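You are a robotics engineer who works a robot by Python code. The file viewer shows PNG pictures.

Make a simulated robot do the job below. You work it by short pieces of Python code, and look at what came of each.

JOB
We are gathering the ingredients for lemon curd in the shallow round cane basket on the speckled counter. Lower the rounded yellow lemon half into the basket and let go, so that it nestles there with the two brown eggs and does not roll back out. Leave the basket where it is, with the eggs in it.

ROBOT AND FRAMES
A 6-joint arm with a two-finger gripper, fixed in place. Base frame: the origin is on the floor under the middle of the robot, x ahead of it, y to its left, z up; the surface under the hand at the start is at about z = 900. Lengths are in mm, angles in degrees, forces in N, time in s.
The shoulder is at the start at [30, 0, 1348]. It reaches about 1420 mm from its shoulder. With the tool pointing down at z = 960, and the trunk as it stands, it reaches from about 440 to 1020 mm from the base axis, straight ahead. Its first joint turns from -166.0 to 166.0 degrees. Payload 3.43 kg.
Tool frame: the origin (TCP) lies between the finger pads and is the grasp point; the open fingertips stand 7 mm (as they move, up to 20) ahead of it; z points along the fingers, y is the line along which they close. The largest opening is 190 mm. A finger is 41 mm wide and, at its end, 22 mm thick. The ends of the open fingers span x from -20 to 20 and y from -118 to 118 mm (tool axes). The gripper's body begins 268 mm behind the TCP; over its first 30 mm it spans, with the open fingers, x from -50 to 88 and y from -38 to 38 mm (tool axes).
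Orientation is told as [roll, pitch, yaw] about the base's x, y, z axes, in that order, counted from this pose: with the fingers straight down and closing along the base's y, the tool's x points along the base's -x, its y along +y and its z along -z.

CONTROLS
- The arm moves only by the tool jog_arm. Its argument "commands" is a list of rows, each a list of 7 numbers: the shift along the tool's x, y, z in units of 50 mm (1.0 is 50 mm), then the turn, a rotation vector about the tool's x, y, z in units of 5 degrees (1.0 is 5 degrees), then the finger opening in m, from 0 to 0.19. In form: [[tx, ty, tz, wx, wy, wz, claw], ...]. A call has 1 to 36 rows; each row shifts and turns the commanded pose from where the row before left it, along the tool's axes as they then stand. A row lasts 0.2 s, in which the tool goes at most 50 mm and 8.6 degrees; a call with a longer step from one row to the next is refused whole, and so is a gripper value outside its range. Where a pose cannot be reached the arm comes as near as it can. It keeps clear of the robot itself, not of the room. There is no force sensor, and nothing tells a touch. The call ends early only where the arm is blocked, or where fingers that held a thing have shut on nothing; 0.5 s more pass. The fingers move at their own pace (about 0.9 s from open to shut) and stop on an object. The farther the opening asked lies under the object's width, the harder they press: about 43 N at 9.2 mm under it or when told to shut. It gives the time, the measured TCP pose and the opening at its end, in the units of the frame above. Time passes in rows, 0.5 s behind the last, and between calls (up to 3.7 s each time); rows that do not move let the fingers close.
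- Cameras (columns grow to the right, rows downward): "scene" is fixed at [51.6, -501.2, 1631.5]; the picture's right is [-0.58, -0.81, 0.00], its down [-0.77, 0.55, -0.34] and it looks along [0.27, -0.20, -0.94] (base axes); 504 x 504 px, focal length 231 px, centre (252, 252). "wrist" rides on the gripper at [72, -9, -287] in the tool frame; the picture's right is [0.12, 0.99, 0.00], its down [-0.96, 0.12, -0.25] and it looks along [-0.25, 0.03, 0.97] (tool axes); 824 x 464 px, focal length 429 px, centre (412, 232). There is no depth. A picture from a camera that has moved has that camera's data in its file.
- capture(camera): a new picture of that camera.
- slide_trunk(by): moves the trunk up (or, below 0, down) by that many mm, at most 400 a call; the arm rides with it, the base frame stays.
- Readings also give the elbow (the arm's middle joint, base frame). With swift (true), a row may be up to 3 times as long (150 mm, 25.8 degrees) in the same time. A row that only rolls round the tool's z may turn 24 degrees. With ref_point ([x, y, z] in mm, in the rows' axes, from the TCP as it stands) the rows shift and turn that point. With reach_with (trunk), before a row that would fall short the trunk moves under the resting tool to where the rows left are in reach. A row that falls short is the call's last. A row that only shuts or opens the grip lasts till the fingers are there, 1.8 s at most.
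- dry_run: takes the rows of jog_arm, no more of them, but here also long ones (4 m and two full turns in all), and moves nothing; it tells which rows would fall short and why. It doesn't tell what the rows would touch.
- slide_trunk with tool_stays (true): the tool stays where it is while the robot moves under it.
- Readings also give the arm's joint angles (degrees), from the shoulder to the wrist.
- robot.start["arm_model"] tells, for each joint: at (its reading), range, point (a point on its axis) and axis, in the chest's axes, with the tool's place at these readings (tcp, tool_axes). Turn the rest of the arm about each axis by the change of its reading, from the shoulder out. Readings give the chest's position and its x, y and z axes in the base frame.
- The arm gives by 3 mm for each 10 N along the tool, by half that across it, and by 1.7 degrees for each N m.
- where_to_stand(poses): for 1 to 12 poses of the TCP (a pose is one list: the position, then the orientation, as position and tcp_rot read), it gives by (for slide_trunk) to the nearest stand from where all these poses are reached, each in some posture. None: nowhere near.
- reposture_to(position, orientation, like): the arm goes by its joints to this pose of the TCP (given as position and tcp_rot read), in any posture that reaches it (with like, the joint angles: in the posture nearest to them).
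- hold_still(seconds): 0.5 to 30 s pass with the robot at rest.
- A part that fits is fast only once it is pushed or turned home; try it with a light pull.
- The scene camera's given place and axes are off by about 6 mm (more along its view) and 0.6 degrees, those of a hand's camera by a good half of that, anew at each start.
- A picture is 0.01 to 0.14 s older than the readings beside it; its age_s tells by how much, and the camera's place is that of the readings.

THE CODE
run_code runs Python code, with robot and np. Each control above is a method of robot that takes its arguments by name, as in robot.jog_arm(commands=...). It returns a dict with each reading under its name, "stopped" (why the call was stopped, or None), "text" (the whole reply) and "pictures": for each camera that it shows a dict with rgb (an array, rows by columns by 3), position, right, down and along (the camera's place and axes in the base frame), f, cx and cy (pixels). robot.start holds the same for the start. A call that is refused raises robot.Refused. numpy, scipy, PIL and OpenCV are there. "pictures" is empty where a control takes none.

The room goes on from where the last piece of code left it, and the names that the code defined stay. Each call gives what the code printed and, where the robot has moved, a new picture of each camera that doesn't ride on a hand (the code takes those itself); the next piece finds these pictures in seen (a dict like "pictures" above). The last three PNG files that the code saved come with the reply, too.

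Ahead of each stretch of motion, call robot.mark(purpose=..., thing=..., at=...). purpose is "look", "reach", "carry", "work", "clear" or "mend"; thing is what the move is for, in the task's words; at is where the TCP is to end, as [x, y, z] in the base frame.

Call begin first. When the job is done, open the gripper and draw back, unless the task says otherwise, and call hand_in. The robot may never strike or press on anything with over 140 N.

Request:
begin()

```text
The code runs in /workdir/runs/start0.
time_s: 0.0
position: [-48.6, -621.4, 1189.3]
tcp_rot: [0.0, 0.1, 0.1]
finger_gap: 190.0
joint angles: [97.2, 23.8, 0.0, 106.9, 0.0, 49.4, -97.2]
elbow: [-4.6, -269.7, 1855.0]
trunk travel left (down, up): [-325.0, 115.0]
chest position: [0.7, -0.6, 1347.1]
chest axes: [[1.0, 0.0, 0.0], [0.0, 1.0, 0.0001], [0.0, -0.0001, 1.0]]
at 0 s; pictures: scene
```

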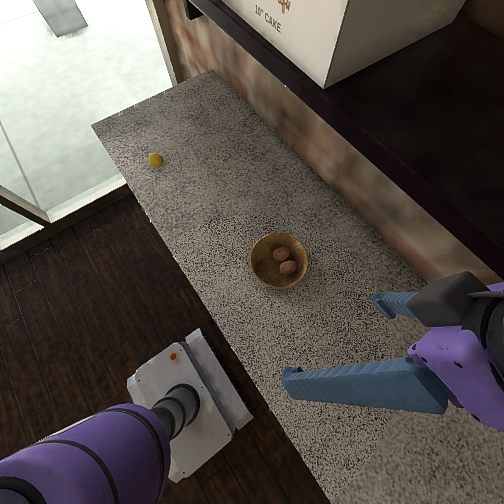

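```python
from PIL import Image
print({k:v for k,v in robot.start.items() if k not in ('pictures',)})
s=robot.capture(camera='scene'); w=robot.capture(camera='wrist')
S=s['pictures']['scene']; W=w['pictures']['wrist']
for P in (S,W): print({k:v for k,v in P.items() if k!='rgb'})
Image.fromarray(S['rgb']).resize((1512,1512),Image.LANCZOS).save('s.png')
Image.fromarray(W['rgb']).save('w.png')
def ray(P,u,v):
    d=np.array(P['along'])+np.array(P['right'])*(u-P['cx'])/P['f']+np.array(P['down'])*(v-P['cy'])/P['f']
    return np.array(P['position'],float),d/np.linalg.norm(d)
def hit(P,u,v,z):
    o,d=ray(P,u,v); return o+d*(z-o[2])/d[2]
def proj(P,p):
    q=np.array(p,float)-np.array(P['position']); z=q@np.array(P['along'])
    return np.array([P['cx']+P['f']*(q@np.array(P['right']))/z,P['cy']+P['f']*(q@np.array(P['down']))/z])
print(hit(S,155,160,915),hit(S,279,261,940))
```

```text
{'stopped': None, 'text': 'time_s: 0.0\nposition: [-48.6, -621.4, 1189.3]\ntcp_rot: [0.0, 0.1, 0.1]\nfinger_gap: 190.0\njoint angles: [97.2, 23.8, 0.0, 106.9, 0.0, 49.4, -97.2]\nelbow: [-4.6, -269.7, 1855.0]\ntrunk travel left (down, up): [-325.0, 115.0]\nchest position: [0.7, -0.6, 1347.1]\nchest axes: [[1.0, 0.0, 0.0], [0.0, 1.0, 0.0001], [0.0, -0.0001, 1.0]]', 'time_s': 0.0, 'position': [-48.6, -621.4, 1189.3], 'tcp_rot': [0.0, 0.1, 0.1], 'finger_gap': 190.0, 'joint angles': [97.2, 23.8, 0.0, 106.9, 0.0, 49.4, -97.2], 'elbow': [-4.6, -269.7, 1855.0], 'trunk travel left (down, up)': [-325.0, 115.0], 'chest position': [0.7, -0.6, 1347.1], 'chest axes': [[1.0, 0.0, 0.0], [0.0, 1.0, 0.0001], [0.0, -0.0001, 1.0]], 'arm_model': {'at': [97.17, 23.75, 0.0, 106.87, 0.0, 49.38, -97.17], 'range': [[-164.0, 164.0], [-84.0, 118.0], [0.0, 0.0], [2.0, 147.0], [-164.0, 164.0], [-115.0, 115.0], [-172.0, 172.0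]], 'point': [[30.0, 0.1, -176.5], [30.0, 0.1, 1.5], [21.4, -68.2, 158.0], [-3.8, -268.5, 505.1], [-20.5, -401.2, 449.7], [-48.2, -621.4, 259.3], [-48.2, -621.4, 189.3]], 'axis': [[0.0, -0.0001, -1.0], [0.9922, -0.1248, 0.0], [0.0, 0.0, 0.0], [0.9922, -0.1248, 0.0], [-0.0947, -0.7531, -0.651], [0.9922, -0.1248, 0.0], [0.0, -0.0001, -1.0]], 'slides': [False, False, False, False, False, False, False], 'tcp': [-48.2, -621.4, -155.7], 'tool_axes': [[-1.0, 0.0, 0.0], [0.0, 1.0, -0.0001], [0.0, -0.0001, -1.0]]}}
{'position': array([  51.6, -501.2, 1631.5]), 'right': array([-0.5817, -0.8134,  0.    ]), 'down': array([-0.7657,  0.5475, -0.3375]), 'along': array([ 0.2746, -0.1963, -0.9413]), 'f': 230.8, 'cx': 252.0, 'cy': 252.0, 'age_s': 0.107}
{'position': array([-121.2, -629.7, 1476.5]), 'right': array([-0.1199,  0.9928,  0.0012]), 'down': array([0.9623, 0.1159, 0.246 ]), 'along': array([ 0.244 ,  0.0306, -0.9693]), 'f': 429.2, 'cx': 412.0, 'cy': 232.0, 'age_s': 0.127}
[ 783.66481073 -565.7544805   915.        ] [ 179.61198786 -696.88947808  940.        ]
at 0 s; pictures: s.png, w.png
```

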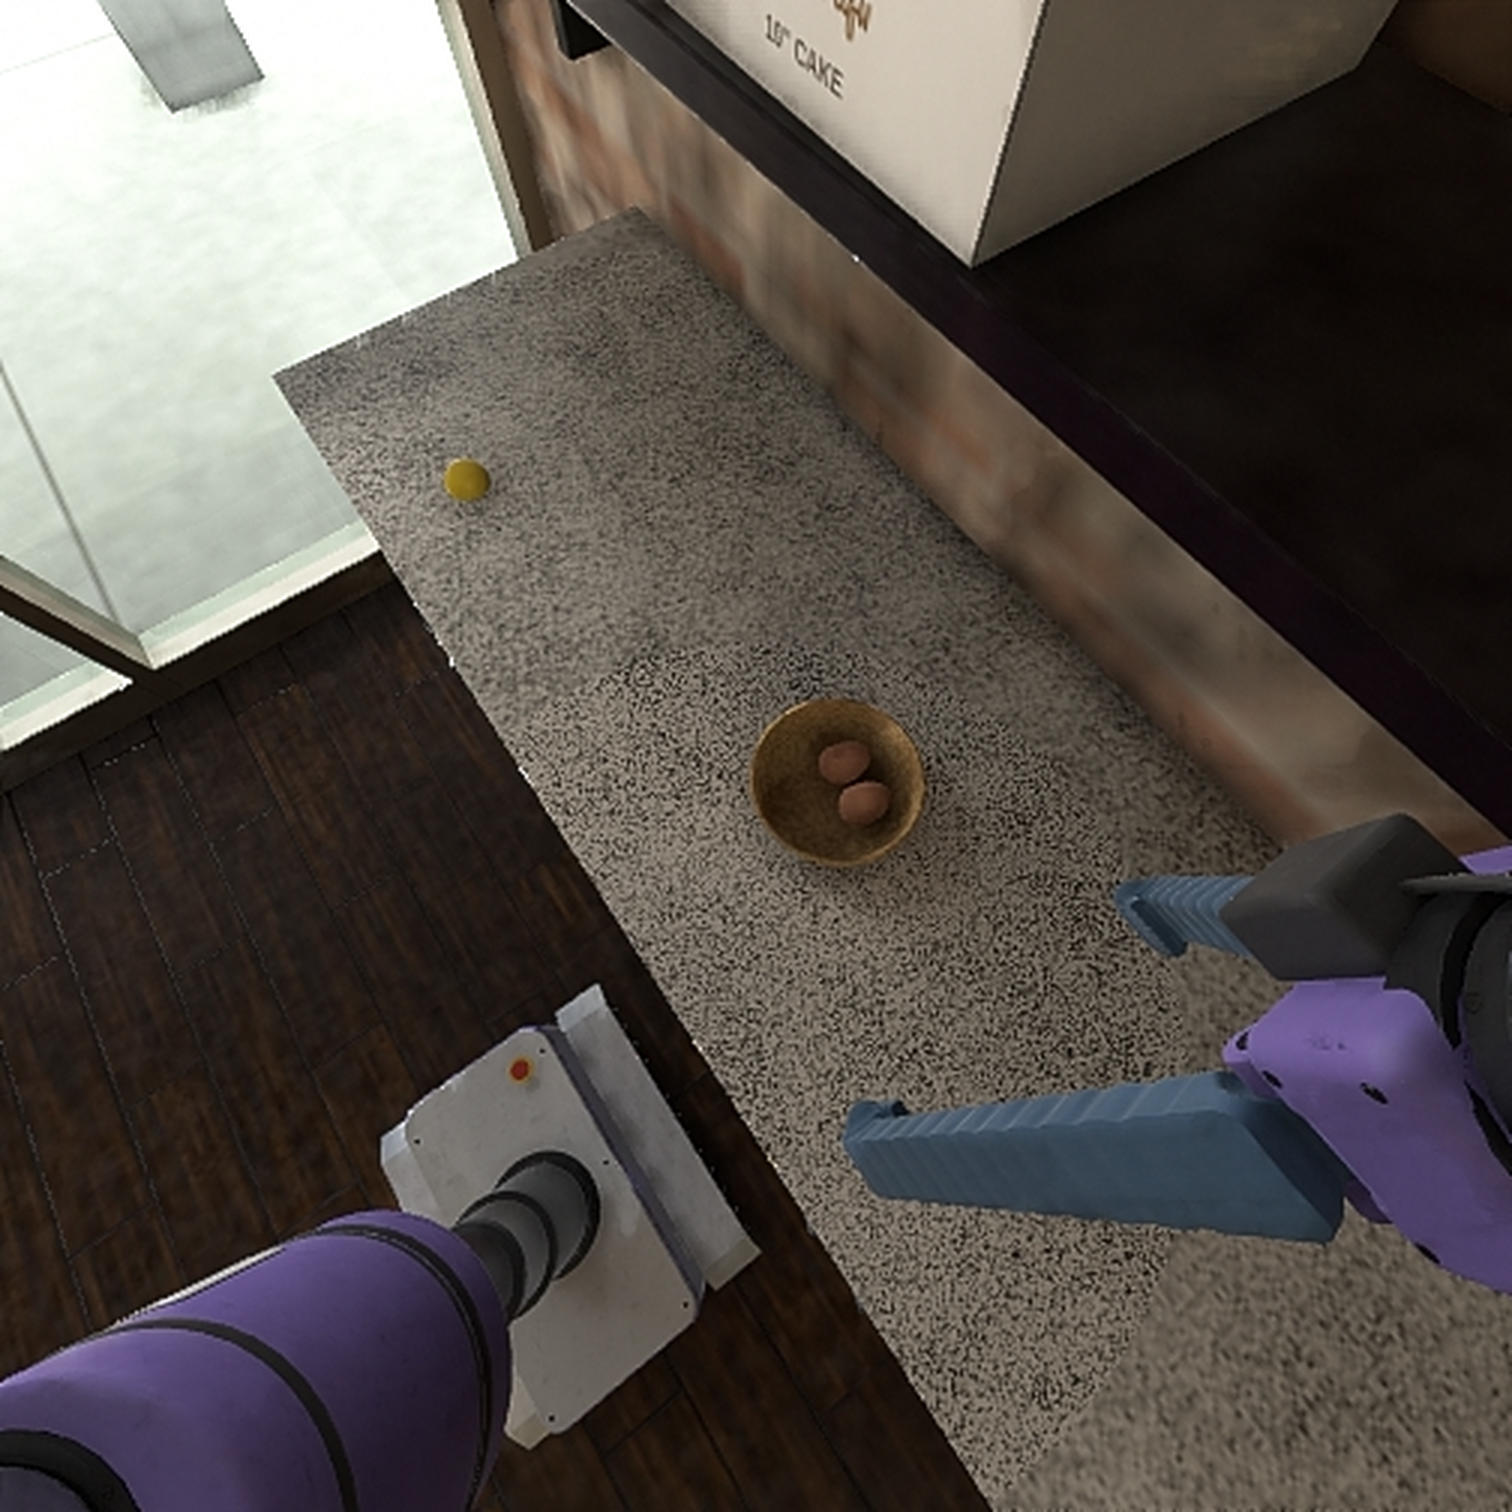

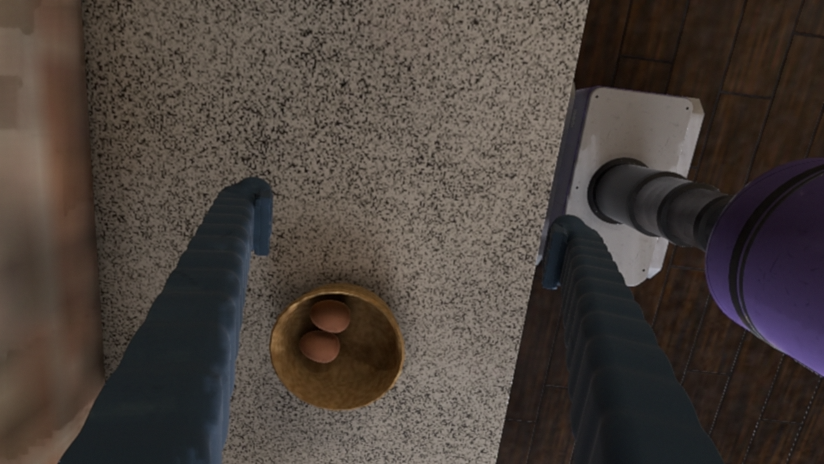

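```python
def crop(P,u0,v0,u1,v1,k,name,gain=1.0):
    a=np.clip(P['rgb'][v0:v1,u0:u1].astype(float)*gain,0,255).astype(np.uint8)
    Image.fromarray(a).resize(((u1-u0)*k,(v1-v0)*k),Image.BICUBIC).save(name)
crop(S,240,222,320,302,12,'a.png',1.5)
crop(W,258,270,418,430,6,'b.png',1.8)
crop(S,135,140,175,180,20,'c.png',1.2)
```

```text
at 0 s; pictures: a.png, b.png, c.png
```

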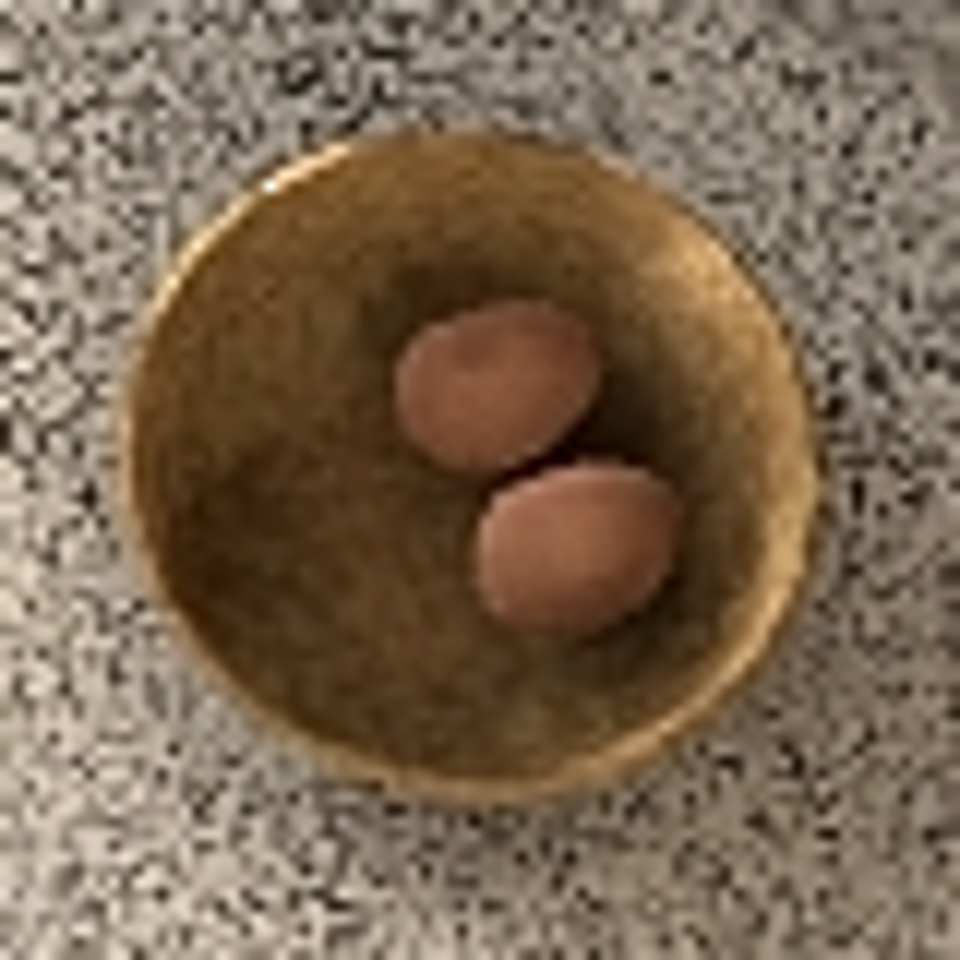

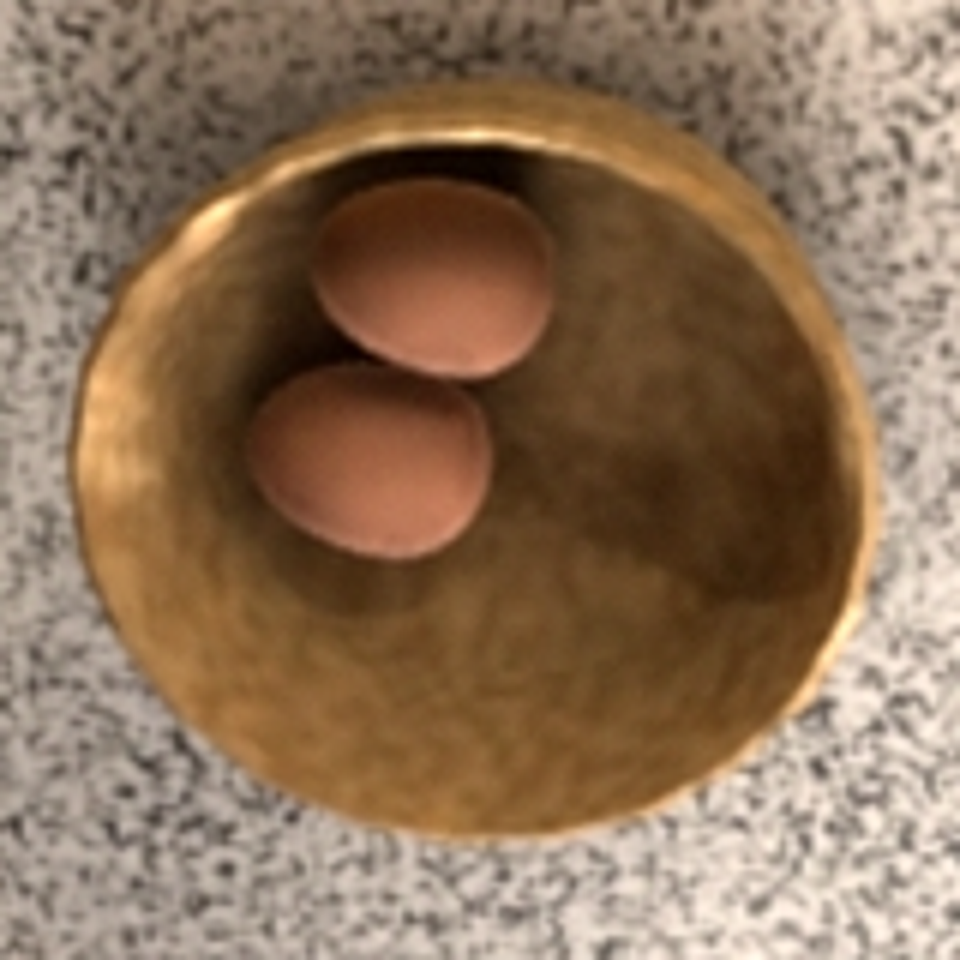

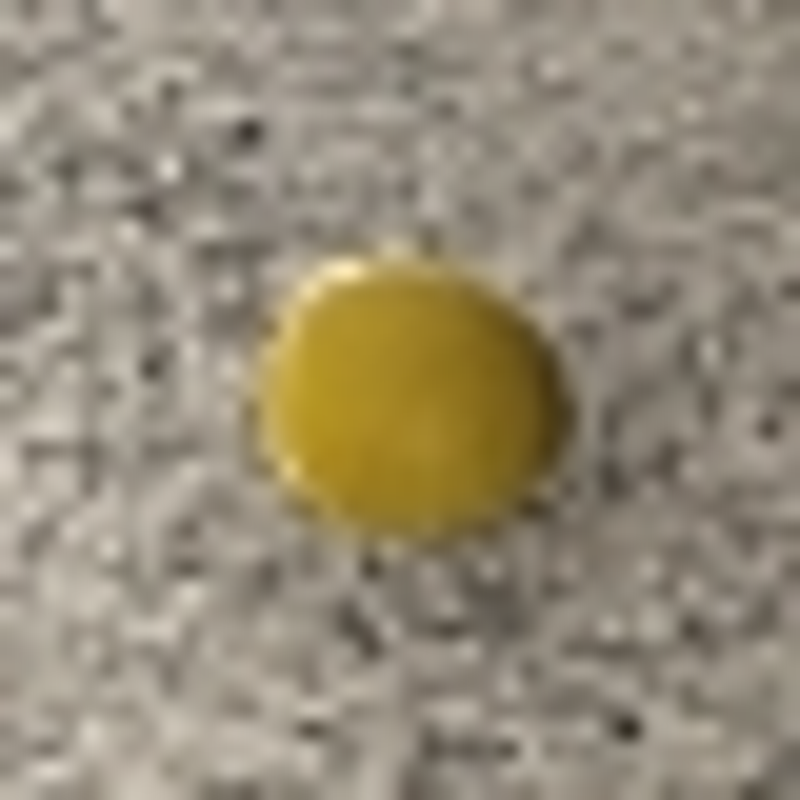

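```python
from scipy.optimize import least_squares
from scipy.spatial.transform import Rotation as Rot
def tri(obs):
    A=np.zeros((3,3));b=np.zeros(3)
    for P,u,v in obs:
        o,d=ray(P,u,v);M=np.eye(3)-np.outer(d,d);A+=M;b+=M@o
    p=np.linalg.solve(A,b)
    return p,[np.round(proj(P,p)-[u,v],1) for P,u,v in obs]
sa=lambda x,y:(240+x/12,222+y/12)
wb=lambda x,y:(258+x/6,270+y/6)
print('egg1',tri([(S,*sa(497,385)),(W,*wb(371,460))]))
print('egg2',tri([(S,*sa(577,548)),(W,*wb(434,278))]))
rs=[sa(*p) for p in [(122,450),(160,280),(270,175),(450,128),(600,155),(730,245),(820,470),(780,630),(650,760),(490,802),(320,765),(180,640)]]
rw=[wb(*p) for p in [(72,460),(110,310),(220,195),(350,135),(480,122),(640,165),(780,270),(878,480),(850,640),(730,770),(500,842),(300,800),(160,680)]]
def res(x):
    r=[]
    for P,pts in((S,rs),(W,rw)):
        for u,v in pts:
            p=hit(P,u,v,x[2]); r.append(np.hypot(p[0]-x[0],p[1]-x[1])-x[3])
    return r
f=least_squares(res,[180,-697,950,90]);print(f.x,np.round(f.fun,1))
for z in (890,900,910):
    print(z,'front edge S',hit(S,91,125,z),hit(S,330,503,z),'W',hit(W,589,0,z),hit(W,497,463,z))
print('back',hit(S,213,69,900),hit(S,428,283,900),hit(W,83,0,900),hit(W,104,370,900))
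sc=lambda x,y:(135+x/20,140+y/20)
for p in [(255,400),(400,250),(575,410),(410,548),(300,500),(520,500),(300,290),(510,290)]: print(p,hit(S,*sc(*p),900).round(1),hit(S,*sc(*p),920).round(1))
for z in (1200,1300,1350,1400,1450): print('shelf',z,hit(S,190,0,z).round(),hit(S,500,282,z).round())
```

```text
egg1 (array([ 195.01894345, -720.10249955,  933.28383341]), [array([ 0.1, -0.2]), array([ 0.5, -0.3])])
egg2 (array([ 147.1588103 , -709.01361184,  933.61035515]), [array([ 0.1, -0.2]), array([ 0.4, -0.2])])
[ 177.40396952 -690.51803965  974.40820969   87.19845759] [-0.9  1.7  1.1  0.   0.6  0.7  0.1  0.3  1.2  1.6  1.5  0.1  0.2  0.7
 -0.4 -0.4 -0.5 -1.6 -2.2 -0.3  0.6 -0.8 -0.8 -0.4 -2.3]
890 front edge S [1132.77218567 -432.66300696  890.        ] [-376.12782933 -430.79524555  890.        ] W [-294.52827024 -428.81402918  890.        ] [ 396.26010978 -426.69365447  890.        ]
900 front edge S [1118.19130657 -433.58730895  900.        ] [-370.35941626 -431.74473651  900.        ] W [-291.57297152 -432.23919493  900.        ] [ 387.43726051 -430.15497324  900.        ]
910 front edge S [1103.61042746 -434.51161095  910.        ] [-364.59100319 -432.69422747  910.        ] W [-288.61767279 -435.66436067  910.        ] [ 378.61441124 -433.616292    910.        ]
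back [ 1115.69633098 -1036.45851392   900.        ] [ -149.93745092 -1052.09303524   900.        ] [ -217.4862265  -1044.13886148   900.        ] [  292.5095946  -1046.73083135   900.        ]
(255, 400) [ 815.6 -543.9  900. ] [ 794.7 -542.8  920. ]
(400, 250) [ 832.2 -584.4  900. ] [ 810.8 -582.1  920. ]
(575, 410) [ 776.8 -593.9  900. ] [ 757.  -591.4  920. ]
(410, 548) [ 766.  -552.1  900. ] [ 746.5 -550.7  920. ]
(300, 500) [ 788.7 -540.   900. ] [ 768.5 -539.   920. ]
(520, 500) [ 763.8 -574.9  900. ] [ 744.3 -572.8  920. ]
(300, 290) [ 834.8 -563.6  900. ] [ 813.4 -561.9  920. ]
(510, 290) [ 810.5 -597.5  900. ] [ 789.8 -594.8  920. ]
shelf 1200 [1006. -935. 1200.] [-145. -939. 1200.]
shelf 1300 [ 785. -834. 1300.] [-100. -837. 1300.]
shelf 1350 [ 674. -784. 1350.] [ -77. -787. 1350.]
shelf 1400 [ 564. -734. 1400.] [ -54. -736. 1400.]
shelf 1450 [ 453. -684. 1450.] [ -31. -685. 1450.]
at 0 s; pictures: none, as the robot has not moved
```

```python
for z in (1300,1350,1380,1400,1450): print('box',z,hit(S,324.5,88.5,z).round(),hit(S,453.5,22,z).round(),hit(S,222,0,z).round())
crop(S,150,0,504,300,4,'a.png',2.5)
for yaw in (0,30,60,90,-30):
    print(yaw,robot.where_to_stand(poses=[[785,-566,915,0,0,yaw],[785,-566,1080,0,0,yaw],[183,-655,930,0,0,yaw],[183,-655,1100,0,0,yaw]])['text'])
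```

```text
box 1300 [ 351. -898. 1300.] [  342. -1297.  1300.] [ 738. -900. 1300.]
box 1350 [ 306. -838. 1350.] [  298. -1177.  1350.] [ 635. -839. 1350.]
box 1380 [ 279. -802. 1380.] [  272. -1105.  1380.] [ 572. -803. 1380.]
box 1400 [ 261. -778. 1400.] [  254. -1057.  1400.] [ 531. -779. 1400.]
box 1450 [ 216. -718. 1450.] [ 211. -937. 1450.] [ 427. -719. 1450.]
0 by: 100.0
30 by: 100.0
60 by: 100.0
90 by: 100.0
-30 by: 100.0
at 0 s; pictures: scene, a.png
```

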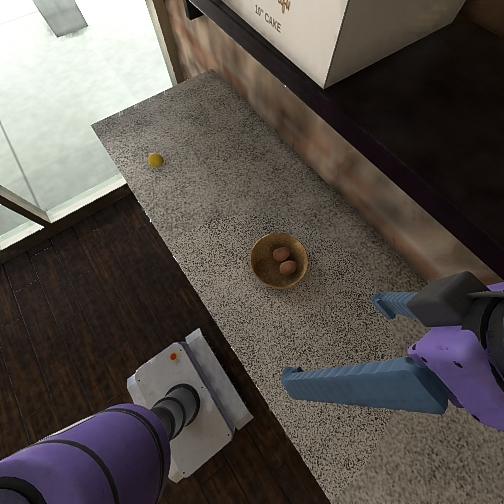

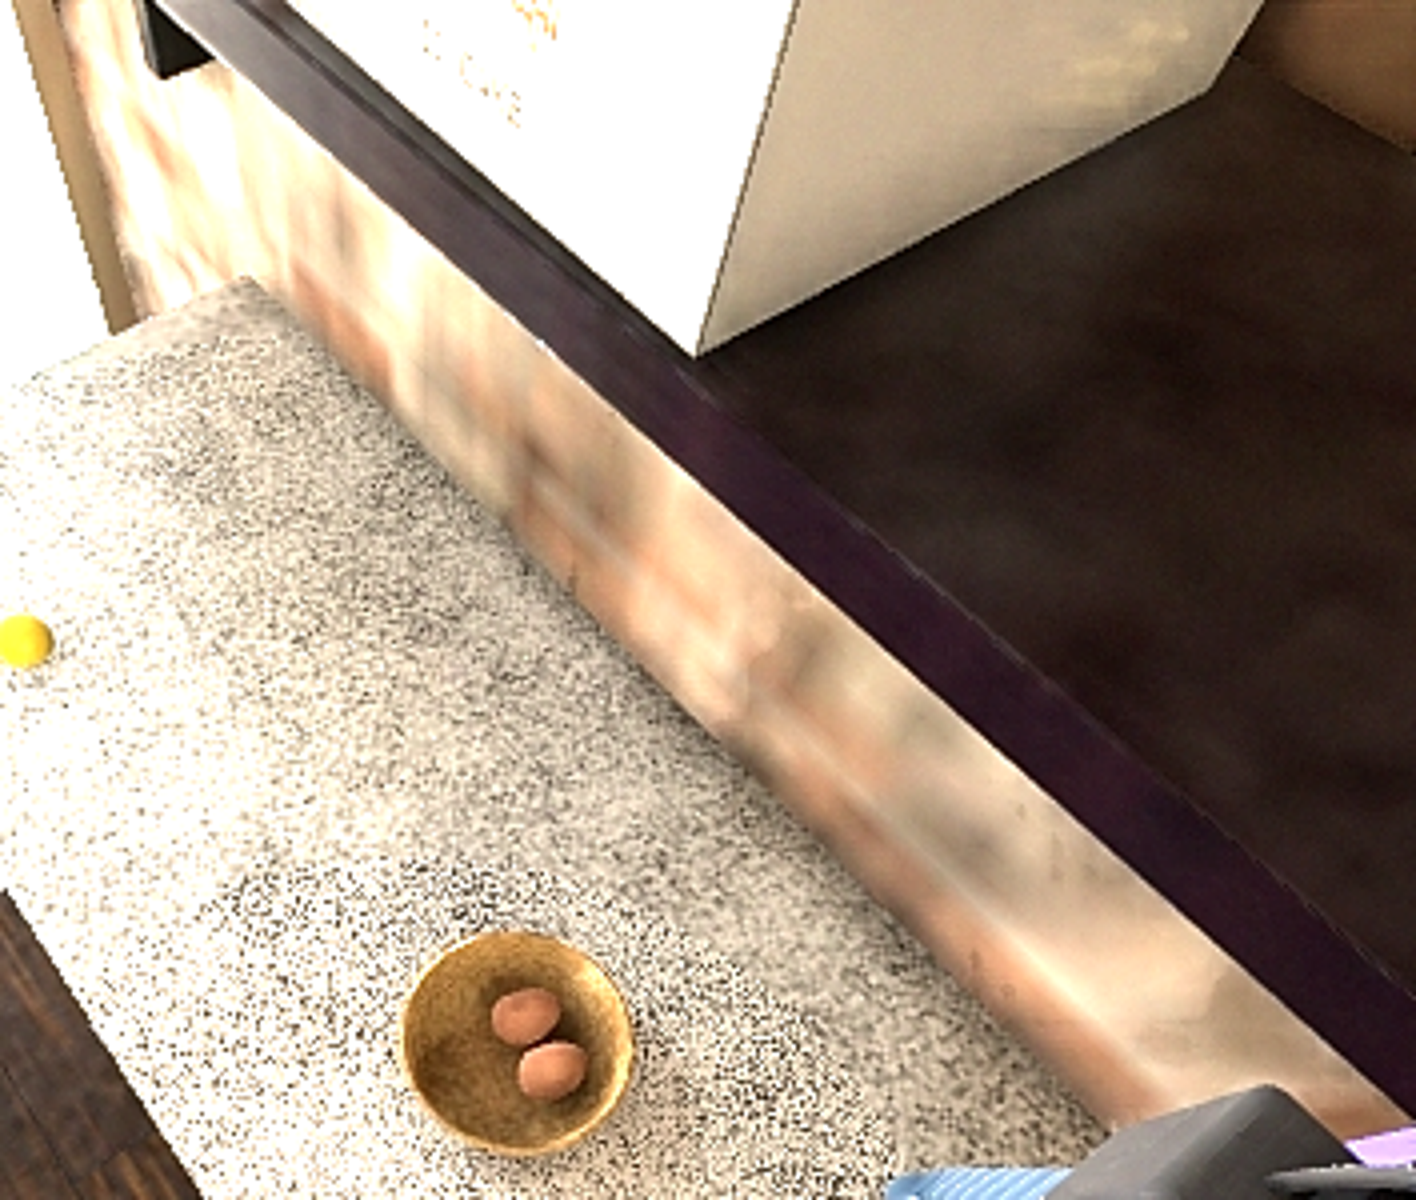

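```python
print(hit(S,460,15,1415),hit(S,365,132.5,1415))
crop(S,270,275,430,425,8,'a.png',1.6)
crop(W,190,160,310,290,7,'b.png',3)
crop(W,510,195,630,325,7,'c.png',4)
```

```text
[  246.94981992 -1044.16823644  1415.        ] [ 160.68987601 -749.18083416 1415.        ]
at 0 s; pictures: a.png, b.png, c.png
```

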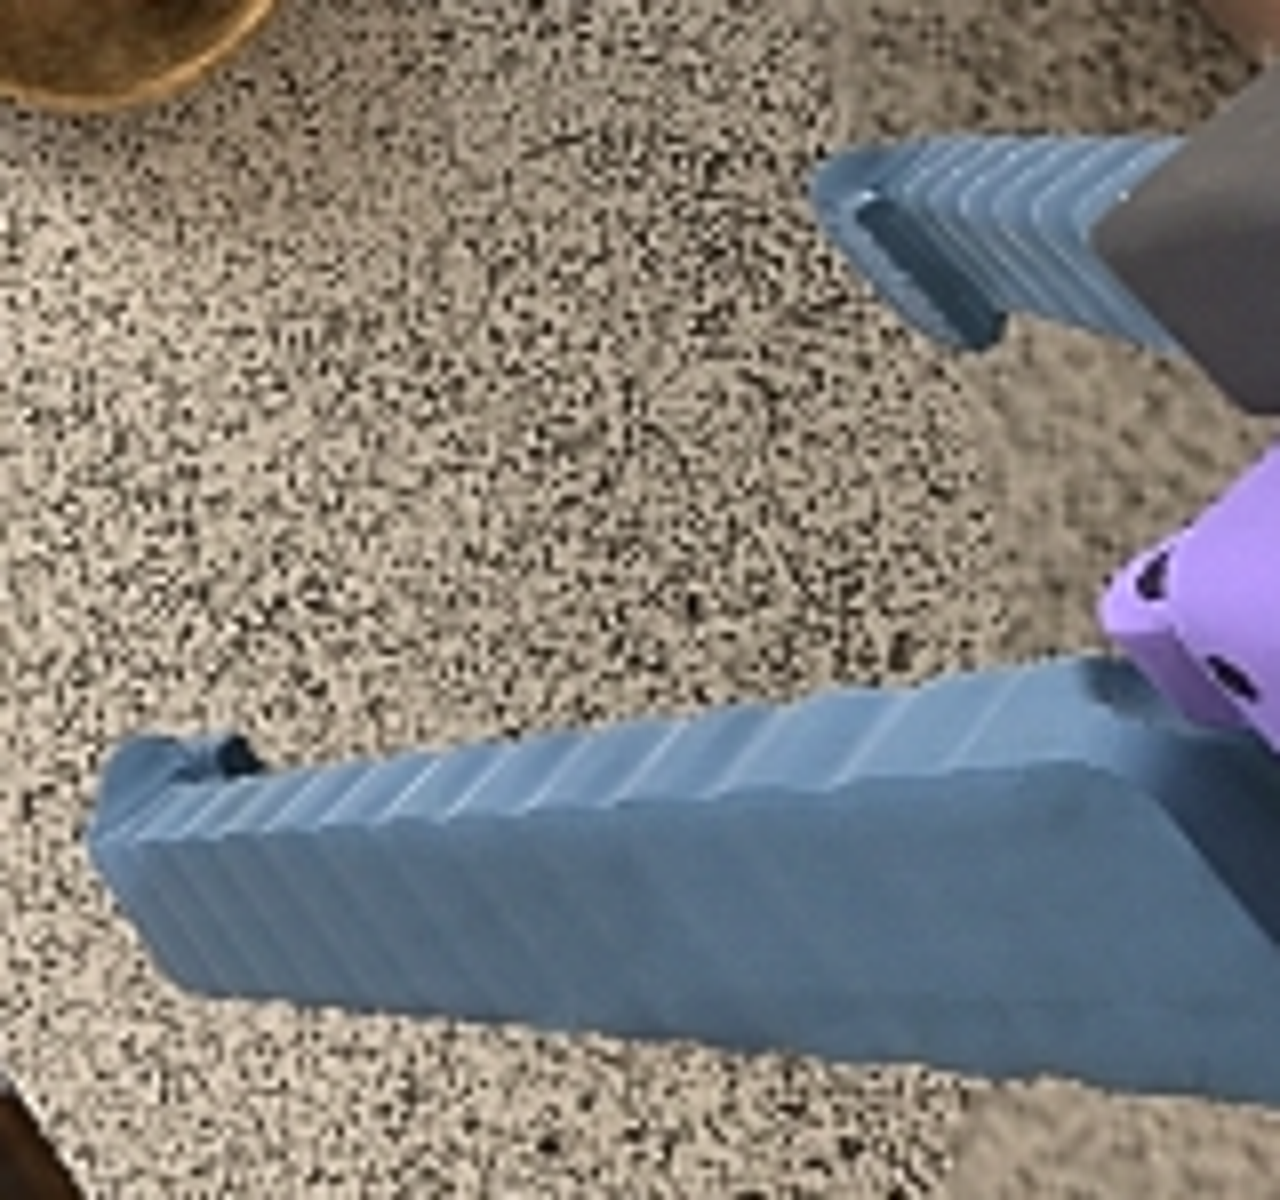

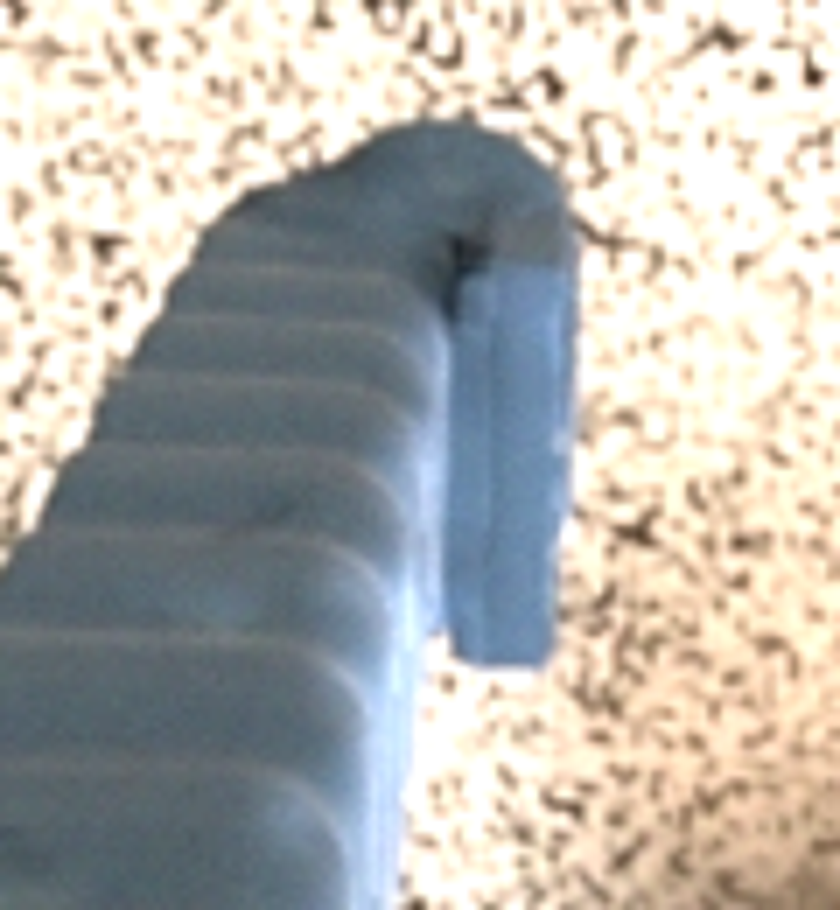

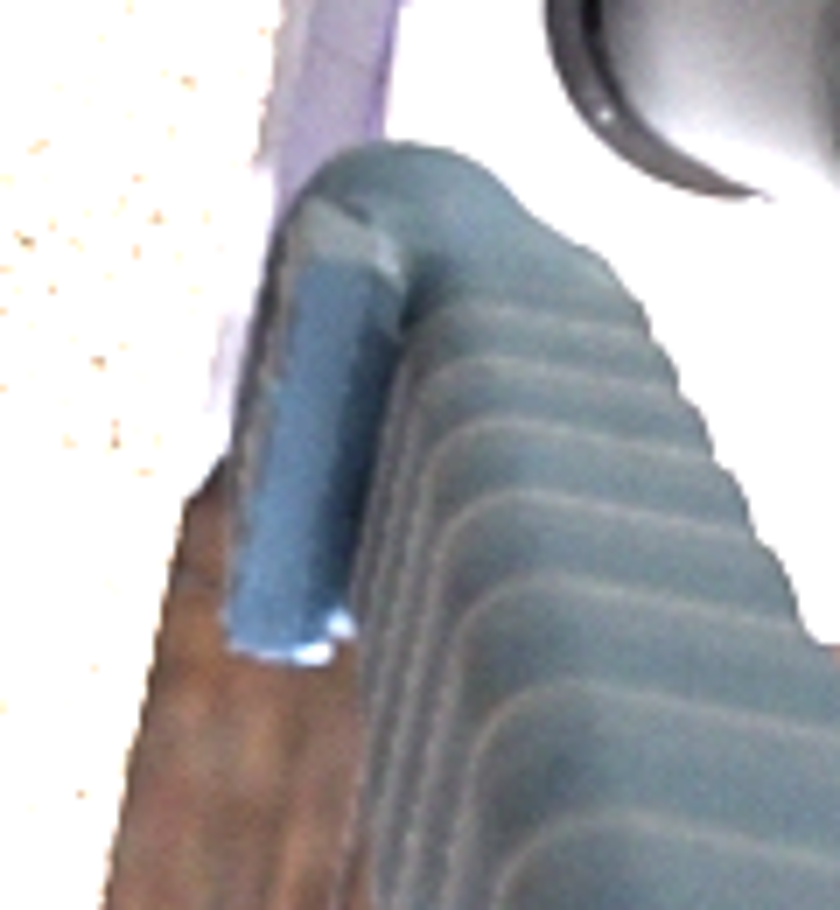

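```python
R0=np.diag([-1.,1,-1])
def Rm(rpy): return Rot.from_euler('xyz',rpy,degrees=True).as_matrix()@R0
def rows_from(p,R,poses):
    rows=[];p=np.array(p,float)
    for q,Q,g in poses:
        t=R.T@(np.array(q)-p)/50; w=np.degrees(Rot.from_matrix(R.T@Q).as_rotvec())/5
        rows.append([*map(float,t),*map(float,w),float(g)/1000]); p=np.array(q,float);R=Q
    return rows
def ease(n,a=0.3):
    t=(np.arange(n)+.5)/n; v=np.minimum(1,np.minimum(t,1-t)/a); return np.cumsum(v)/v.sum()
def bez(ctrl,m=400):
    from math import comb
    c=np.array(ctrl,float);k=len(c)-1;t=np.linspace(0,1,m)[:,None]
    return sum(comb(k,i)*t**i*(1-t)**(k-i)*c[i] for i in range(k+1))
def path(ctrl,r0,r1,g0,g1,n,a=0.3):
    B=bez(ctrl);L=np.r_[0,np.cumsum(np.linalg.norm(np.diff(B,axis=0),axis=1))];L/=L[-1]
    out=[]
    for s in ease(n,a):
        out.append((np.array([np.interp(s,L,B[:,i]) for i in range(3)]),Rm(np.array(r0)*(1-s)+np.array(r1)*s),g0*(1-s)+g1*s))
    return out
st=robot.start
p0=np.array(st['position']);r0=st['tcp_rot']
P1=path([p0,[400,-590,1170],[770,-567,1150],[787,-566,1010]],r0,[0,0,-45],190,90,24,0.22)
rows1=rows_from(p0,Rm(r0),P1)
print(max(np.linalg.norm(r[:3]) for r in rows1))
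test=rows_from(p0,Rm(r0),P1+[([787,-566,920],Rm([0,0,-45]),90),([760,-570,1050],Rm([0,0,-45]),90),([184,-664,1050],Rm([0,0,-103]),90),([184,-664,930],Rm([0,0,-103]),90)])
print(robot.dry_run(commands=test)['text'])
```

```text
0.9499483192141399
every row is in reach
at 0 s; pictures: scene
```

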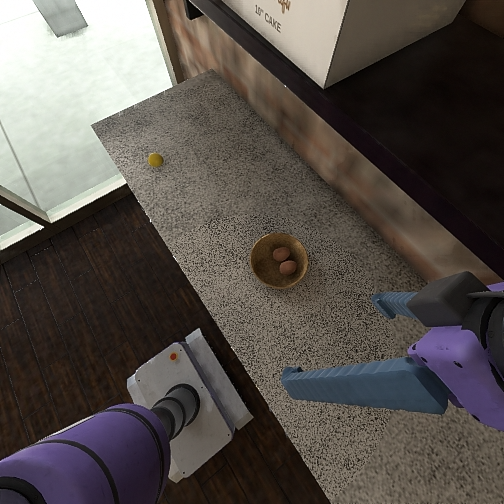

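```python
robot.mark(purpose='reach',thing='lemon half',at=[787,-566,922])
r=robot.jog_arm(commands=rows1);print(r['text'],r['stopped'])
W1=robot.capture(camera='wrist')['pictures']['wrist']
S1=robot.capture(camera='scene')['pictures']['scene']
Image.fromarray(W1['rgb']).resize((1648,928),Image.BICUBIC).save('w.png')
crop(S1,80,80,220,220,7,'a.png',1.2)
```

```text
time_s: 6.1
position: [788.9, -567.8, 1014.1]
tcp_rot: [0.2, 0.0, -45.1]
finger_gap: 91.6
joint angles: [36.9, 64.0, 0.0, 49.0, 0.1, 66.9, 8.2]
elbow: [454.8, -318.7, 1555.6]
joints allow a turn about the tool's z of: [160.0, -180.0]
trunk travel left (down, up): [-325.0, 115.0]
chest position: [0.8, -0.7, 1347.9]
chest axes: [[1.0, -0.0001, -0.0011], [0.0001, 1.0, 0.0001], [0.0011, -0.0001, 1.0]] None
at 6 s; pictures: scene, w.png, a.png
```

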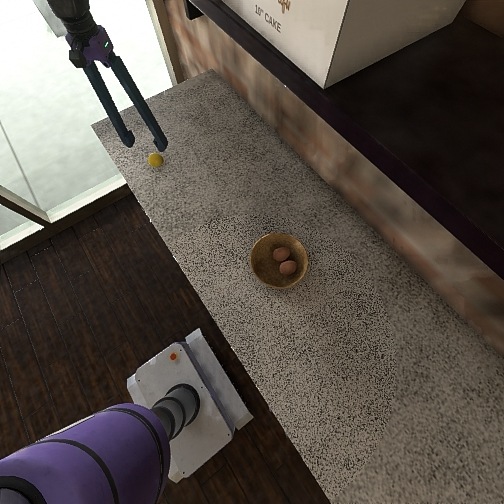

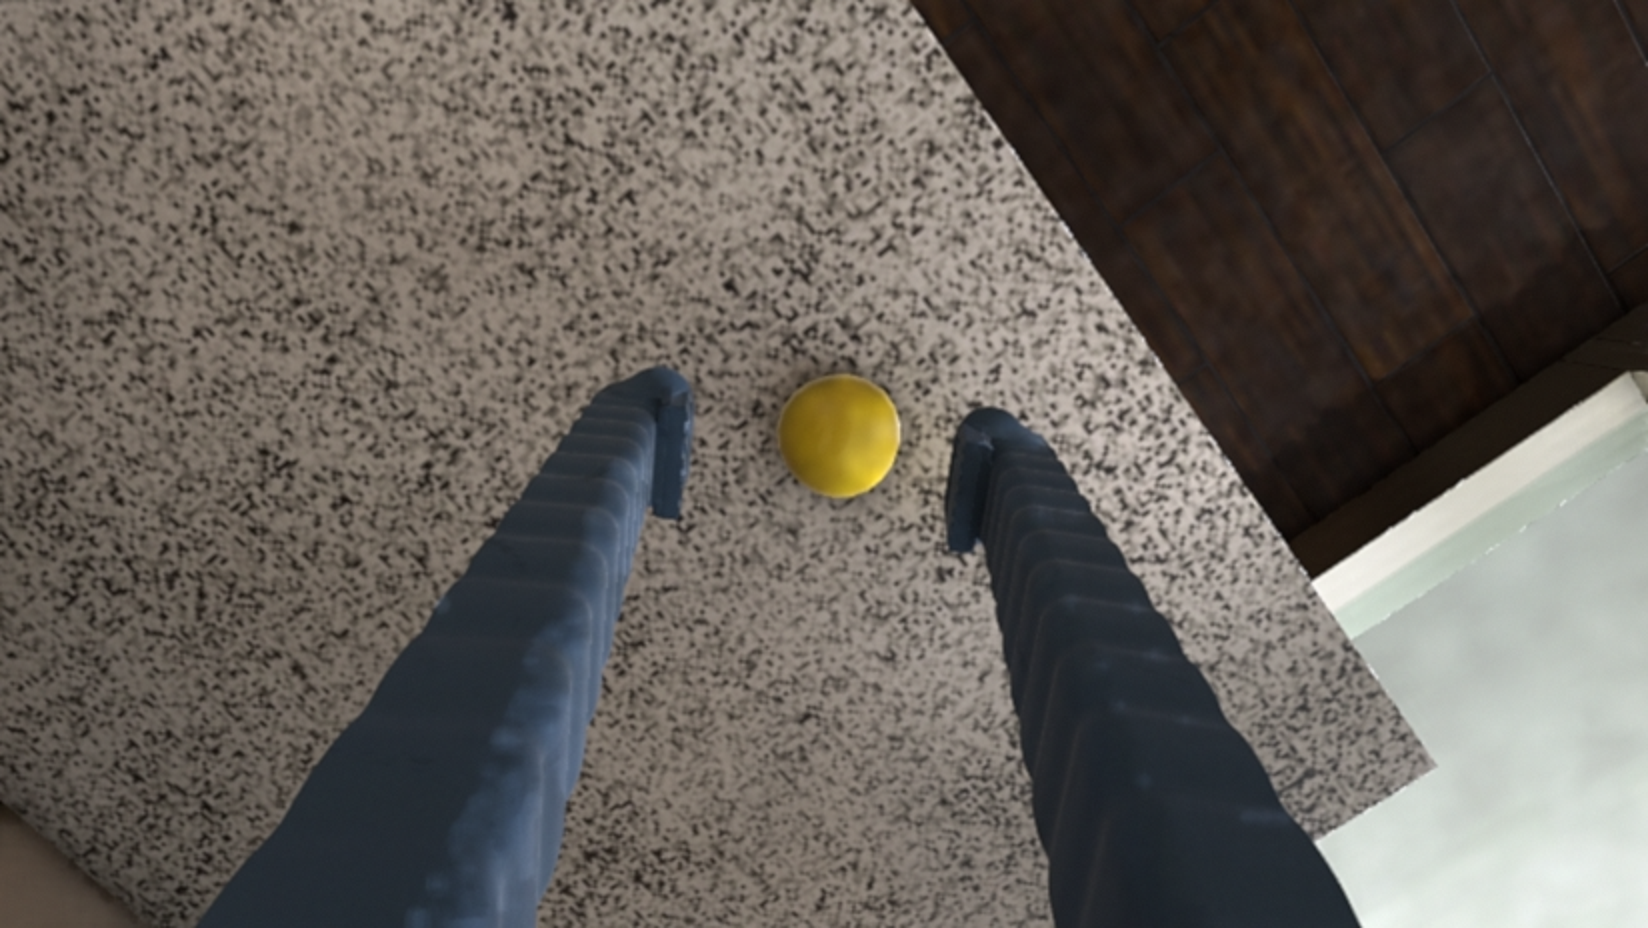

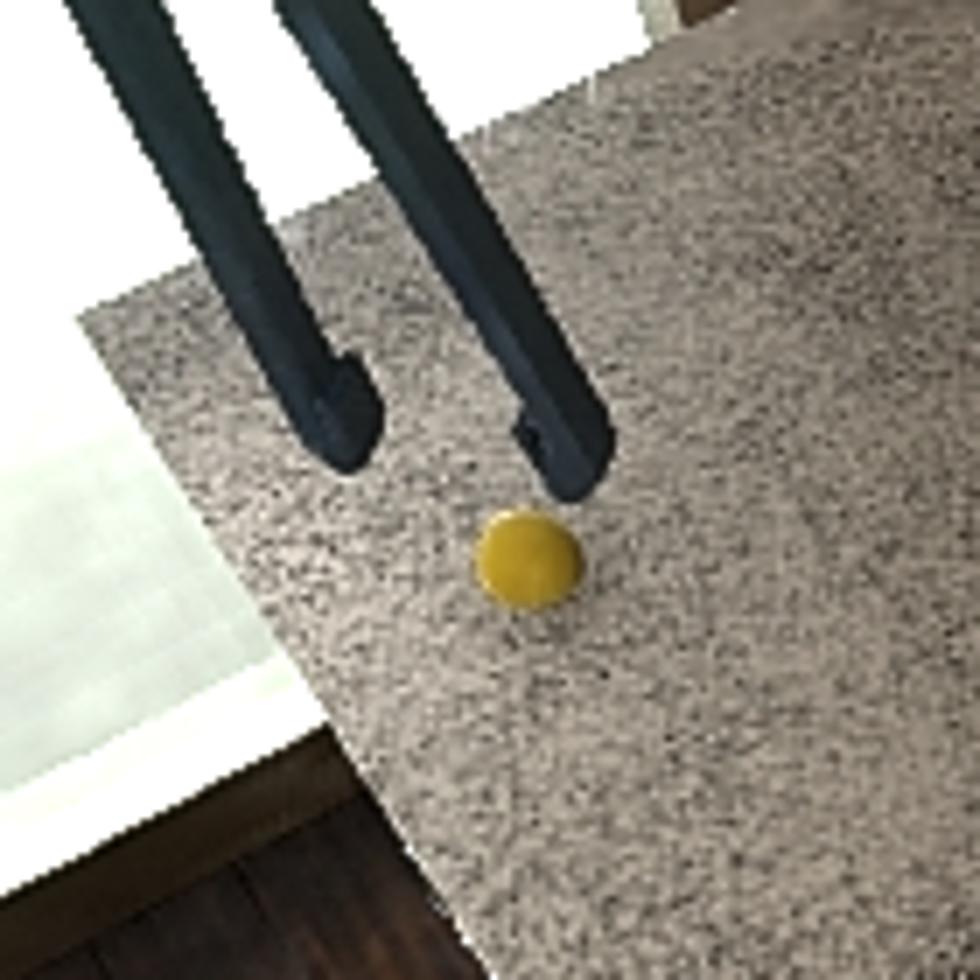

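```python
import cv2
c=robot.capture(camera='wrist');print(c['text']);print({k:v for k,v in W1.items() if k!='rgb'})
print('corner',tri([(W1,1437/2,765/2),(S1,80+75/7,80+317/7)]))
print('lemon',tri([(W1,839/2,436/2),(S1,80+530/7,80+559/7)]))
for z in (895,900,905):
    print(z,'front',hit(W1,912/2,0,z).round(1),hit(W1,1437/2,765/2,z).round(1),'back',hit(W1,0,800/2,z).round(1),hit(W1,145/2,463.5,z).round(1))
for z in (900,905,910,920): print(z,[hit(W1,u/2,v/2,z).round(1) for u,v in [(839,436),(778,432),(901,436),(843,374),(838,498)]])
crop(W1,310,160,520,290,7,'a.png',1.6)
crop(S1,110,120,180,180,14,'b.png',1.8)
```

```text
taken
{'position': array([ 730.2, -521.9, 1301.5]), 'right': array([0.6202, 0.7844, 0.0013]), 'down': array([ 0.7599, -0.6012,  0.2473]), 'along': array([ 0.1947, -0.1525, -0.9689]), 'f': 429.2, 'cx': 412.0, 'cy': 232.0, 'age_s': 0.119}
corner (array([1186.79578491, -424.92608498,  854.27647099]), [array([-3.1,  0.1]), array([-0.8, -0.1])])
lemon (array([ 805.85139277, -571.11586122,  892.39704352]), [array([ 0.5, -0.5]), array([ 0.1, -0.1])])
895 front [ 674.  -428.7  895. ] [1147.2 -431.1  895. ] back [  682.2 -1052.9   895. ] [  785.6 -1055.1   895. ]
900 front [ 674.7 -429.8  900. ] [1142.1 -432.2  900. ] back [  682.8 -1046.3   900. ] [  784.9 -1048.5   900. ]
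905 front [ 675.4 -430.9  905. ] [1137.  -433.3  905. ] back [  683.3 -1039.8   905. ] [  784.2 -1042.    905. ]
900 [array([ 804.5, -570.9,  900. ]), array([ 784.8, -592.5,  900. ]), array([ 822.9, -547.6,  900. ]), array([ 782.2, -551. ,  900. ]), array([ 828.5, -590.4,  900. ])]
905 [array([ 803.6, -570.3,  905. ]), array([ 784.2, -591.7,  905. ]), array([ 821.7, -547.3,  905. ]), array([ 781.5, -550.6,  905. ]), array([ 827.3, -589.5,  905. ])]
910 [array([ 802.6, -569.7,  910. ]), array([ 783.5, -590.8,  910. ]), array([ 820.6, -547. ,  910. ]), array([ 780.9, -550.3,  910. ]), array([ 826.1, -588.6,  910. ])]
920 [array([ 800.8, -568.4,  920. ]), array([ 782.1, -589. ,  920. ]), array([ 818.3, -546.3,  920. ]), array([ 779.6, -549.6,  920. ]), array([ 823.6, -586.9,  920. ])]
at 6 s; pictures: a.png, b.png
```

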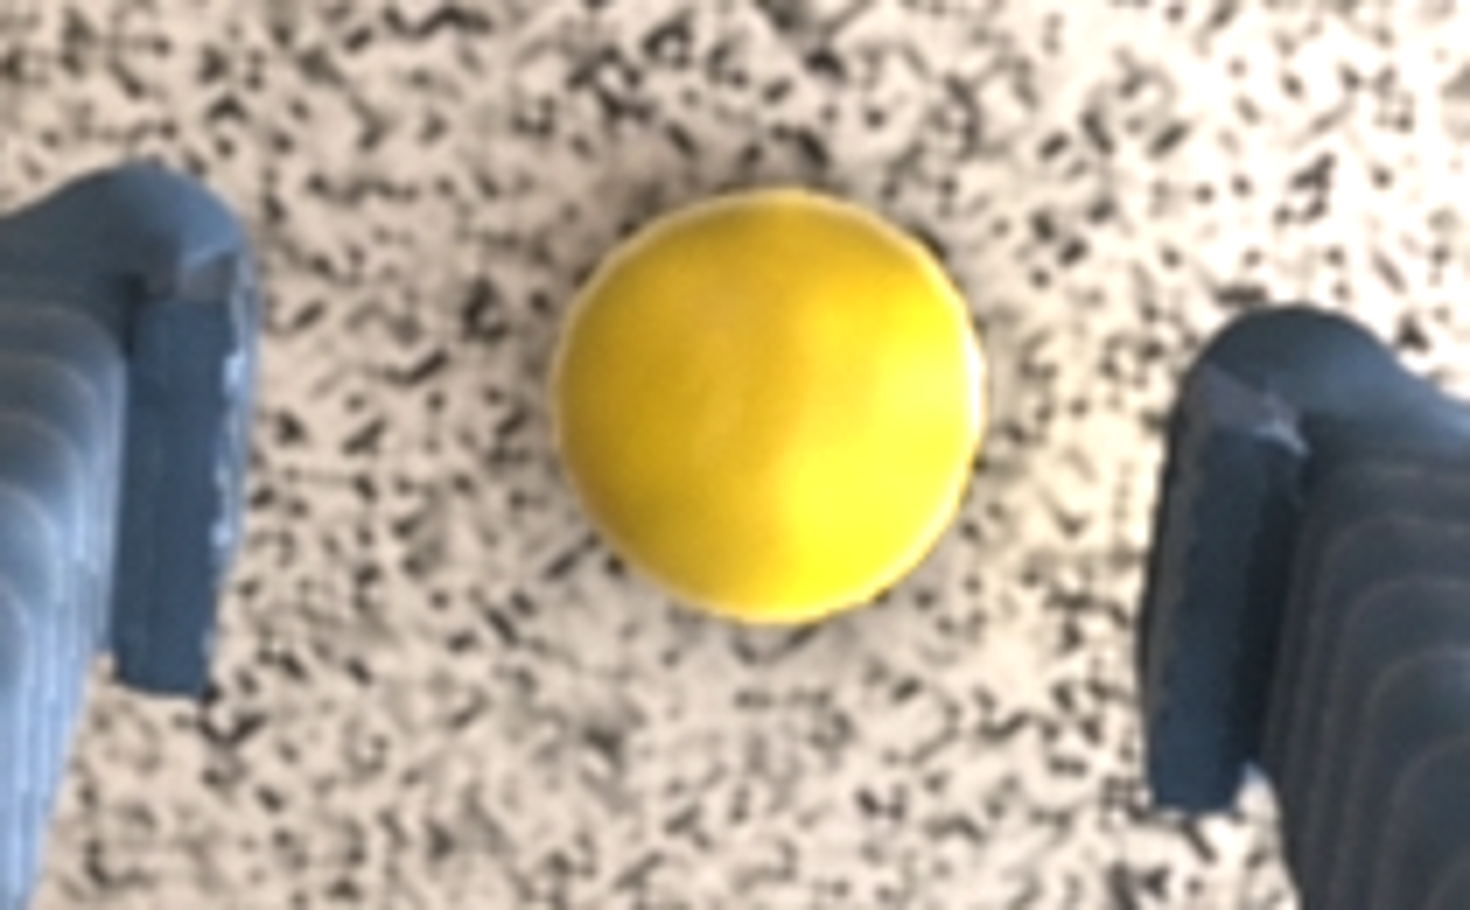

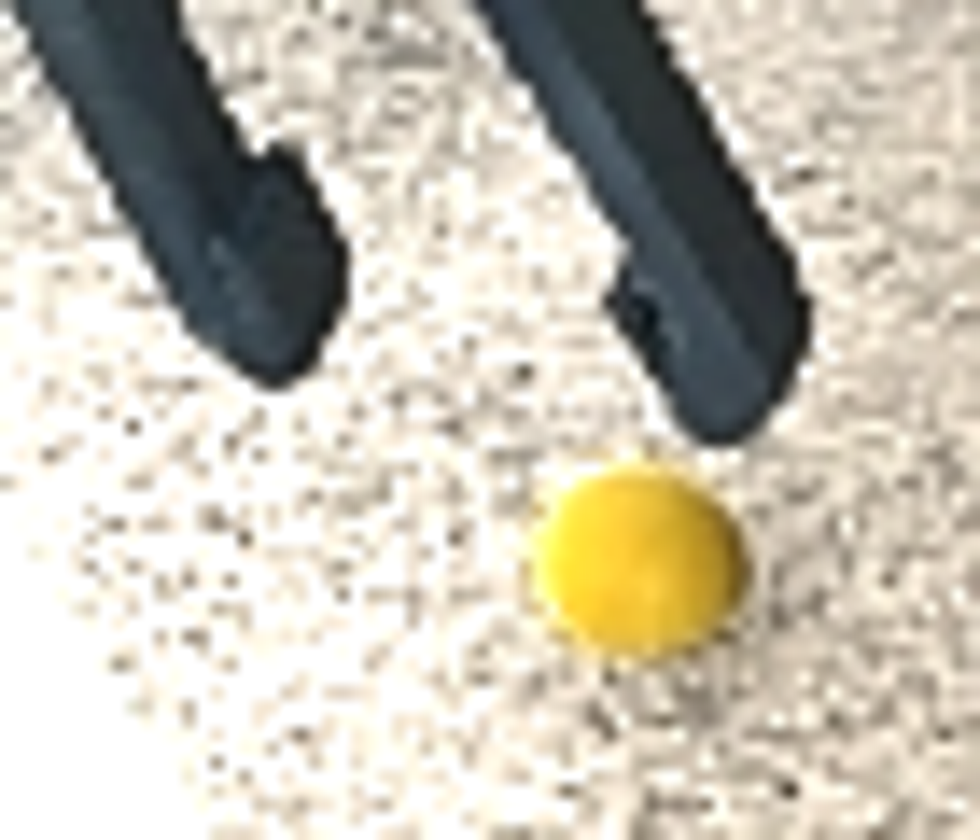

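```python
from scipy import ndimage as ni
def projN(P,X):
    q=X-np.array(P['position']); z=q@np.array(P['along'])
    return P['cx']+P['f']*(q@np.array(P['right']))/z,P['cy']+P['f']*(q@np.array(P['down']))/z
xs=np.arange(-350,1160,1.5);ys=np.arange(-1060,-420,1.5)
def rect(P,z=900):
    X,Y=np.meshgrid(xs,ys);u,v=projN(P,np.stack([X,Y,np.full_like(X,z)],-1))
    g=P['rgb'].astype(np.float32).mean(2)
    return cv2.remap(g,(u-.5).astype(np.float32),(v-.5).astype(np.float32),cv2.INTER_CUBIC)
RS,RW,RW1=rect(S1),rect(W),rect(W1)
def bp(a,s): return ni.gaussian_filter(a,s)-ni.gaussian_filter(a,s*4)
def match(A,B,PA,PB,s=1.5,h=24,m=20,th=0.45):
    A=bp(A,s);B=bp(B,s);out=[]
    for i in range(h+m,A.shape[0]-h-m,24):
        for j in range(h+m,A.shape[1]-h-m,24):
            t=A[i-h:i+h+1,j-h:j+h+1]
            if t.std()<1: continue
            c=cv2.matchTemplate(B[i-h-m:i+h+m+1,j-h-m:j+h+m+1],t,cv2.TM_CCOEFF_NORMED)
            a,b=np.unravel_index(c.argmax(),c.shape)
            if c[a,b]<th or a in(0,2*m) or b in (0,2*m): continue
            c2=c.copy();c2[max(0,a-4):a+5,max(0,b-4):b+5]=0
            if c2.max()>0.65*c[a,b]: continue
            da=.5*(c[a-1,b]-c[a+1,b])/(c[a-1,b]-2*c[a,b]+c[a+1,b]);db=.5*(c[a,b-1]-c[a,b+1])/(c[a,b-1]-2*c[a,b]+c[a,b+1])
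            pa=[xs[j],ys[i],900];pb=[xs[j]+1.5*(b+db-m),ys[i]+1.5*(a+da-m),900]
            out.append([*proj(PA,pa),*proj(PB,pb),pa[0],pa[1],pb[0]-pa[0],pb[1]-pa[1],c[a,b]])
    return np.array(out)
M0=match(RW,RS,W,S1);M1=match(RW1,RS,W1,S1,s=2);M2=match(RW1,RW,W1,W,s=1.2,h=16,m=12)
np.set_printoptions(suppress=True,linewidth=150)
for M in(M0,M1,M2): print(len(M)); print(M[::max(1,len(M)//10),4:].round(2) if len(M) else '')
Image.fromarray(np.clip(np.vstack([RS,RW,RW1])*1.4,0,255).astype(np.uint8)).save('a.png')
```

```text
177
[[-176.   -994.     -2.12   -3.58    0.83]
 [  40.   -958.     -1.43   -1.7     0.87]
 [-104.   -850.     -2.52   -2.19    0.88]
 [ 364.   -814.     -2.31    0.79    0.85]
 [-104.   -742.     -2.89   -2.18    0.91]
 [ 364.   -706.     -2.66    0.55    0.82]
 [ -68.   -634.     -3.08   -1.59    0.95]
 [ 112.   -598.     -2.84   -0.39    0.88]
 [ 220.   -562.     -2.76    0.06    0.86]
 [ 184.   -526.     -2.96   -0.22    0.91]
 [ 148.   -490.     -3.16   -0.33    0.9 ]]
78
[[ 688.   -994.    -10.97    4.78    0.56]
 [ 616.   -922.    -10.21    3.63    0.57]
 [ 724.   -886.    -12.15    3.72    0.79]
 [ 616.   -814.    -10.42    2.43    0.92]
 [ 616.   -778.    -10.35    2.26    0.91]
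 [ 580.   -742.    -10.22    1.69    0.92]
 [ 508.   -706.     -9.36    1.47    0.57]
 [ 868.   -706.    -15.9     2.4     0.79]
 [ 580.   -634.    -11.52    1.04    0.6 ]
 [ 724.   -598.    -13.69    0.85    0.46]
 [ 688.   -526.    -13.34    0.47    0.91]
 [ 832.   -490.    -16.92    1.66    0.48]]
0
at 6 s; pictures: a.png
```

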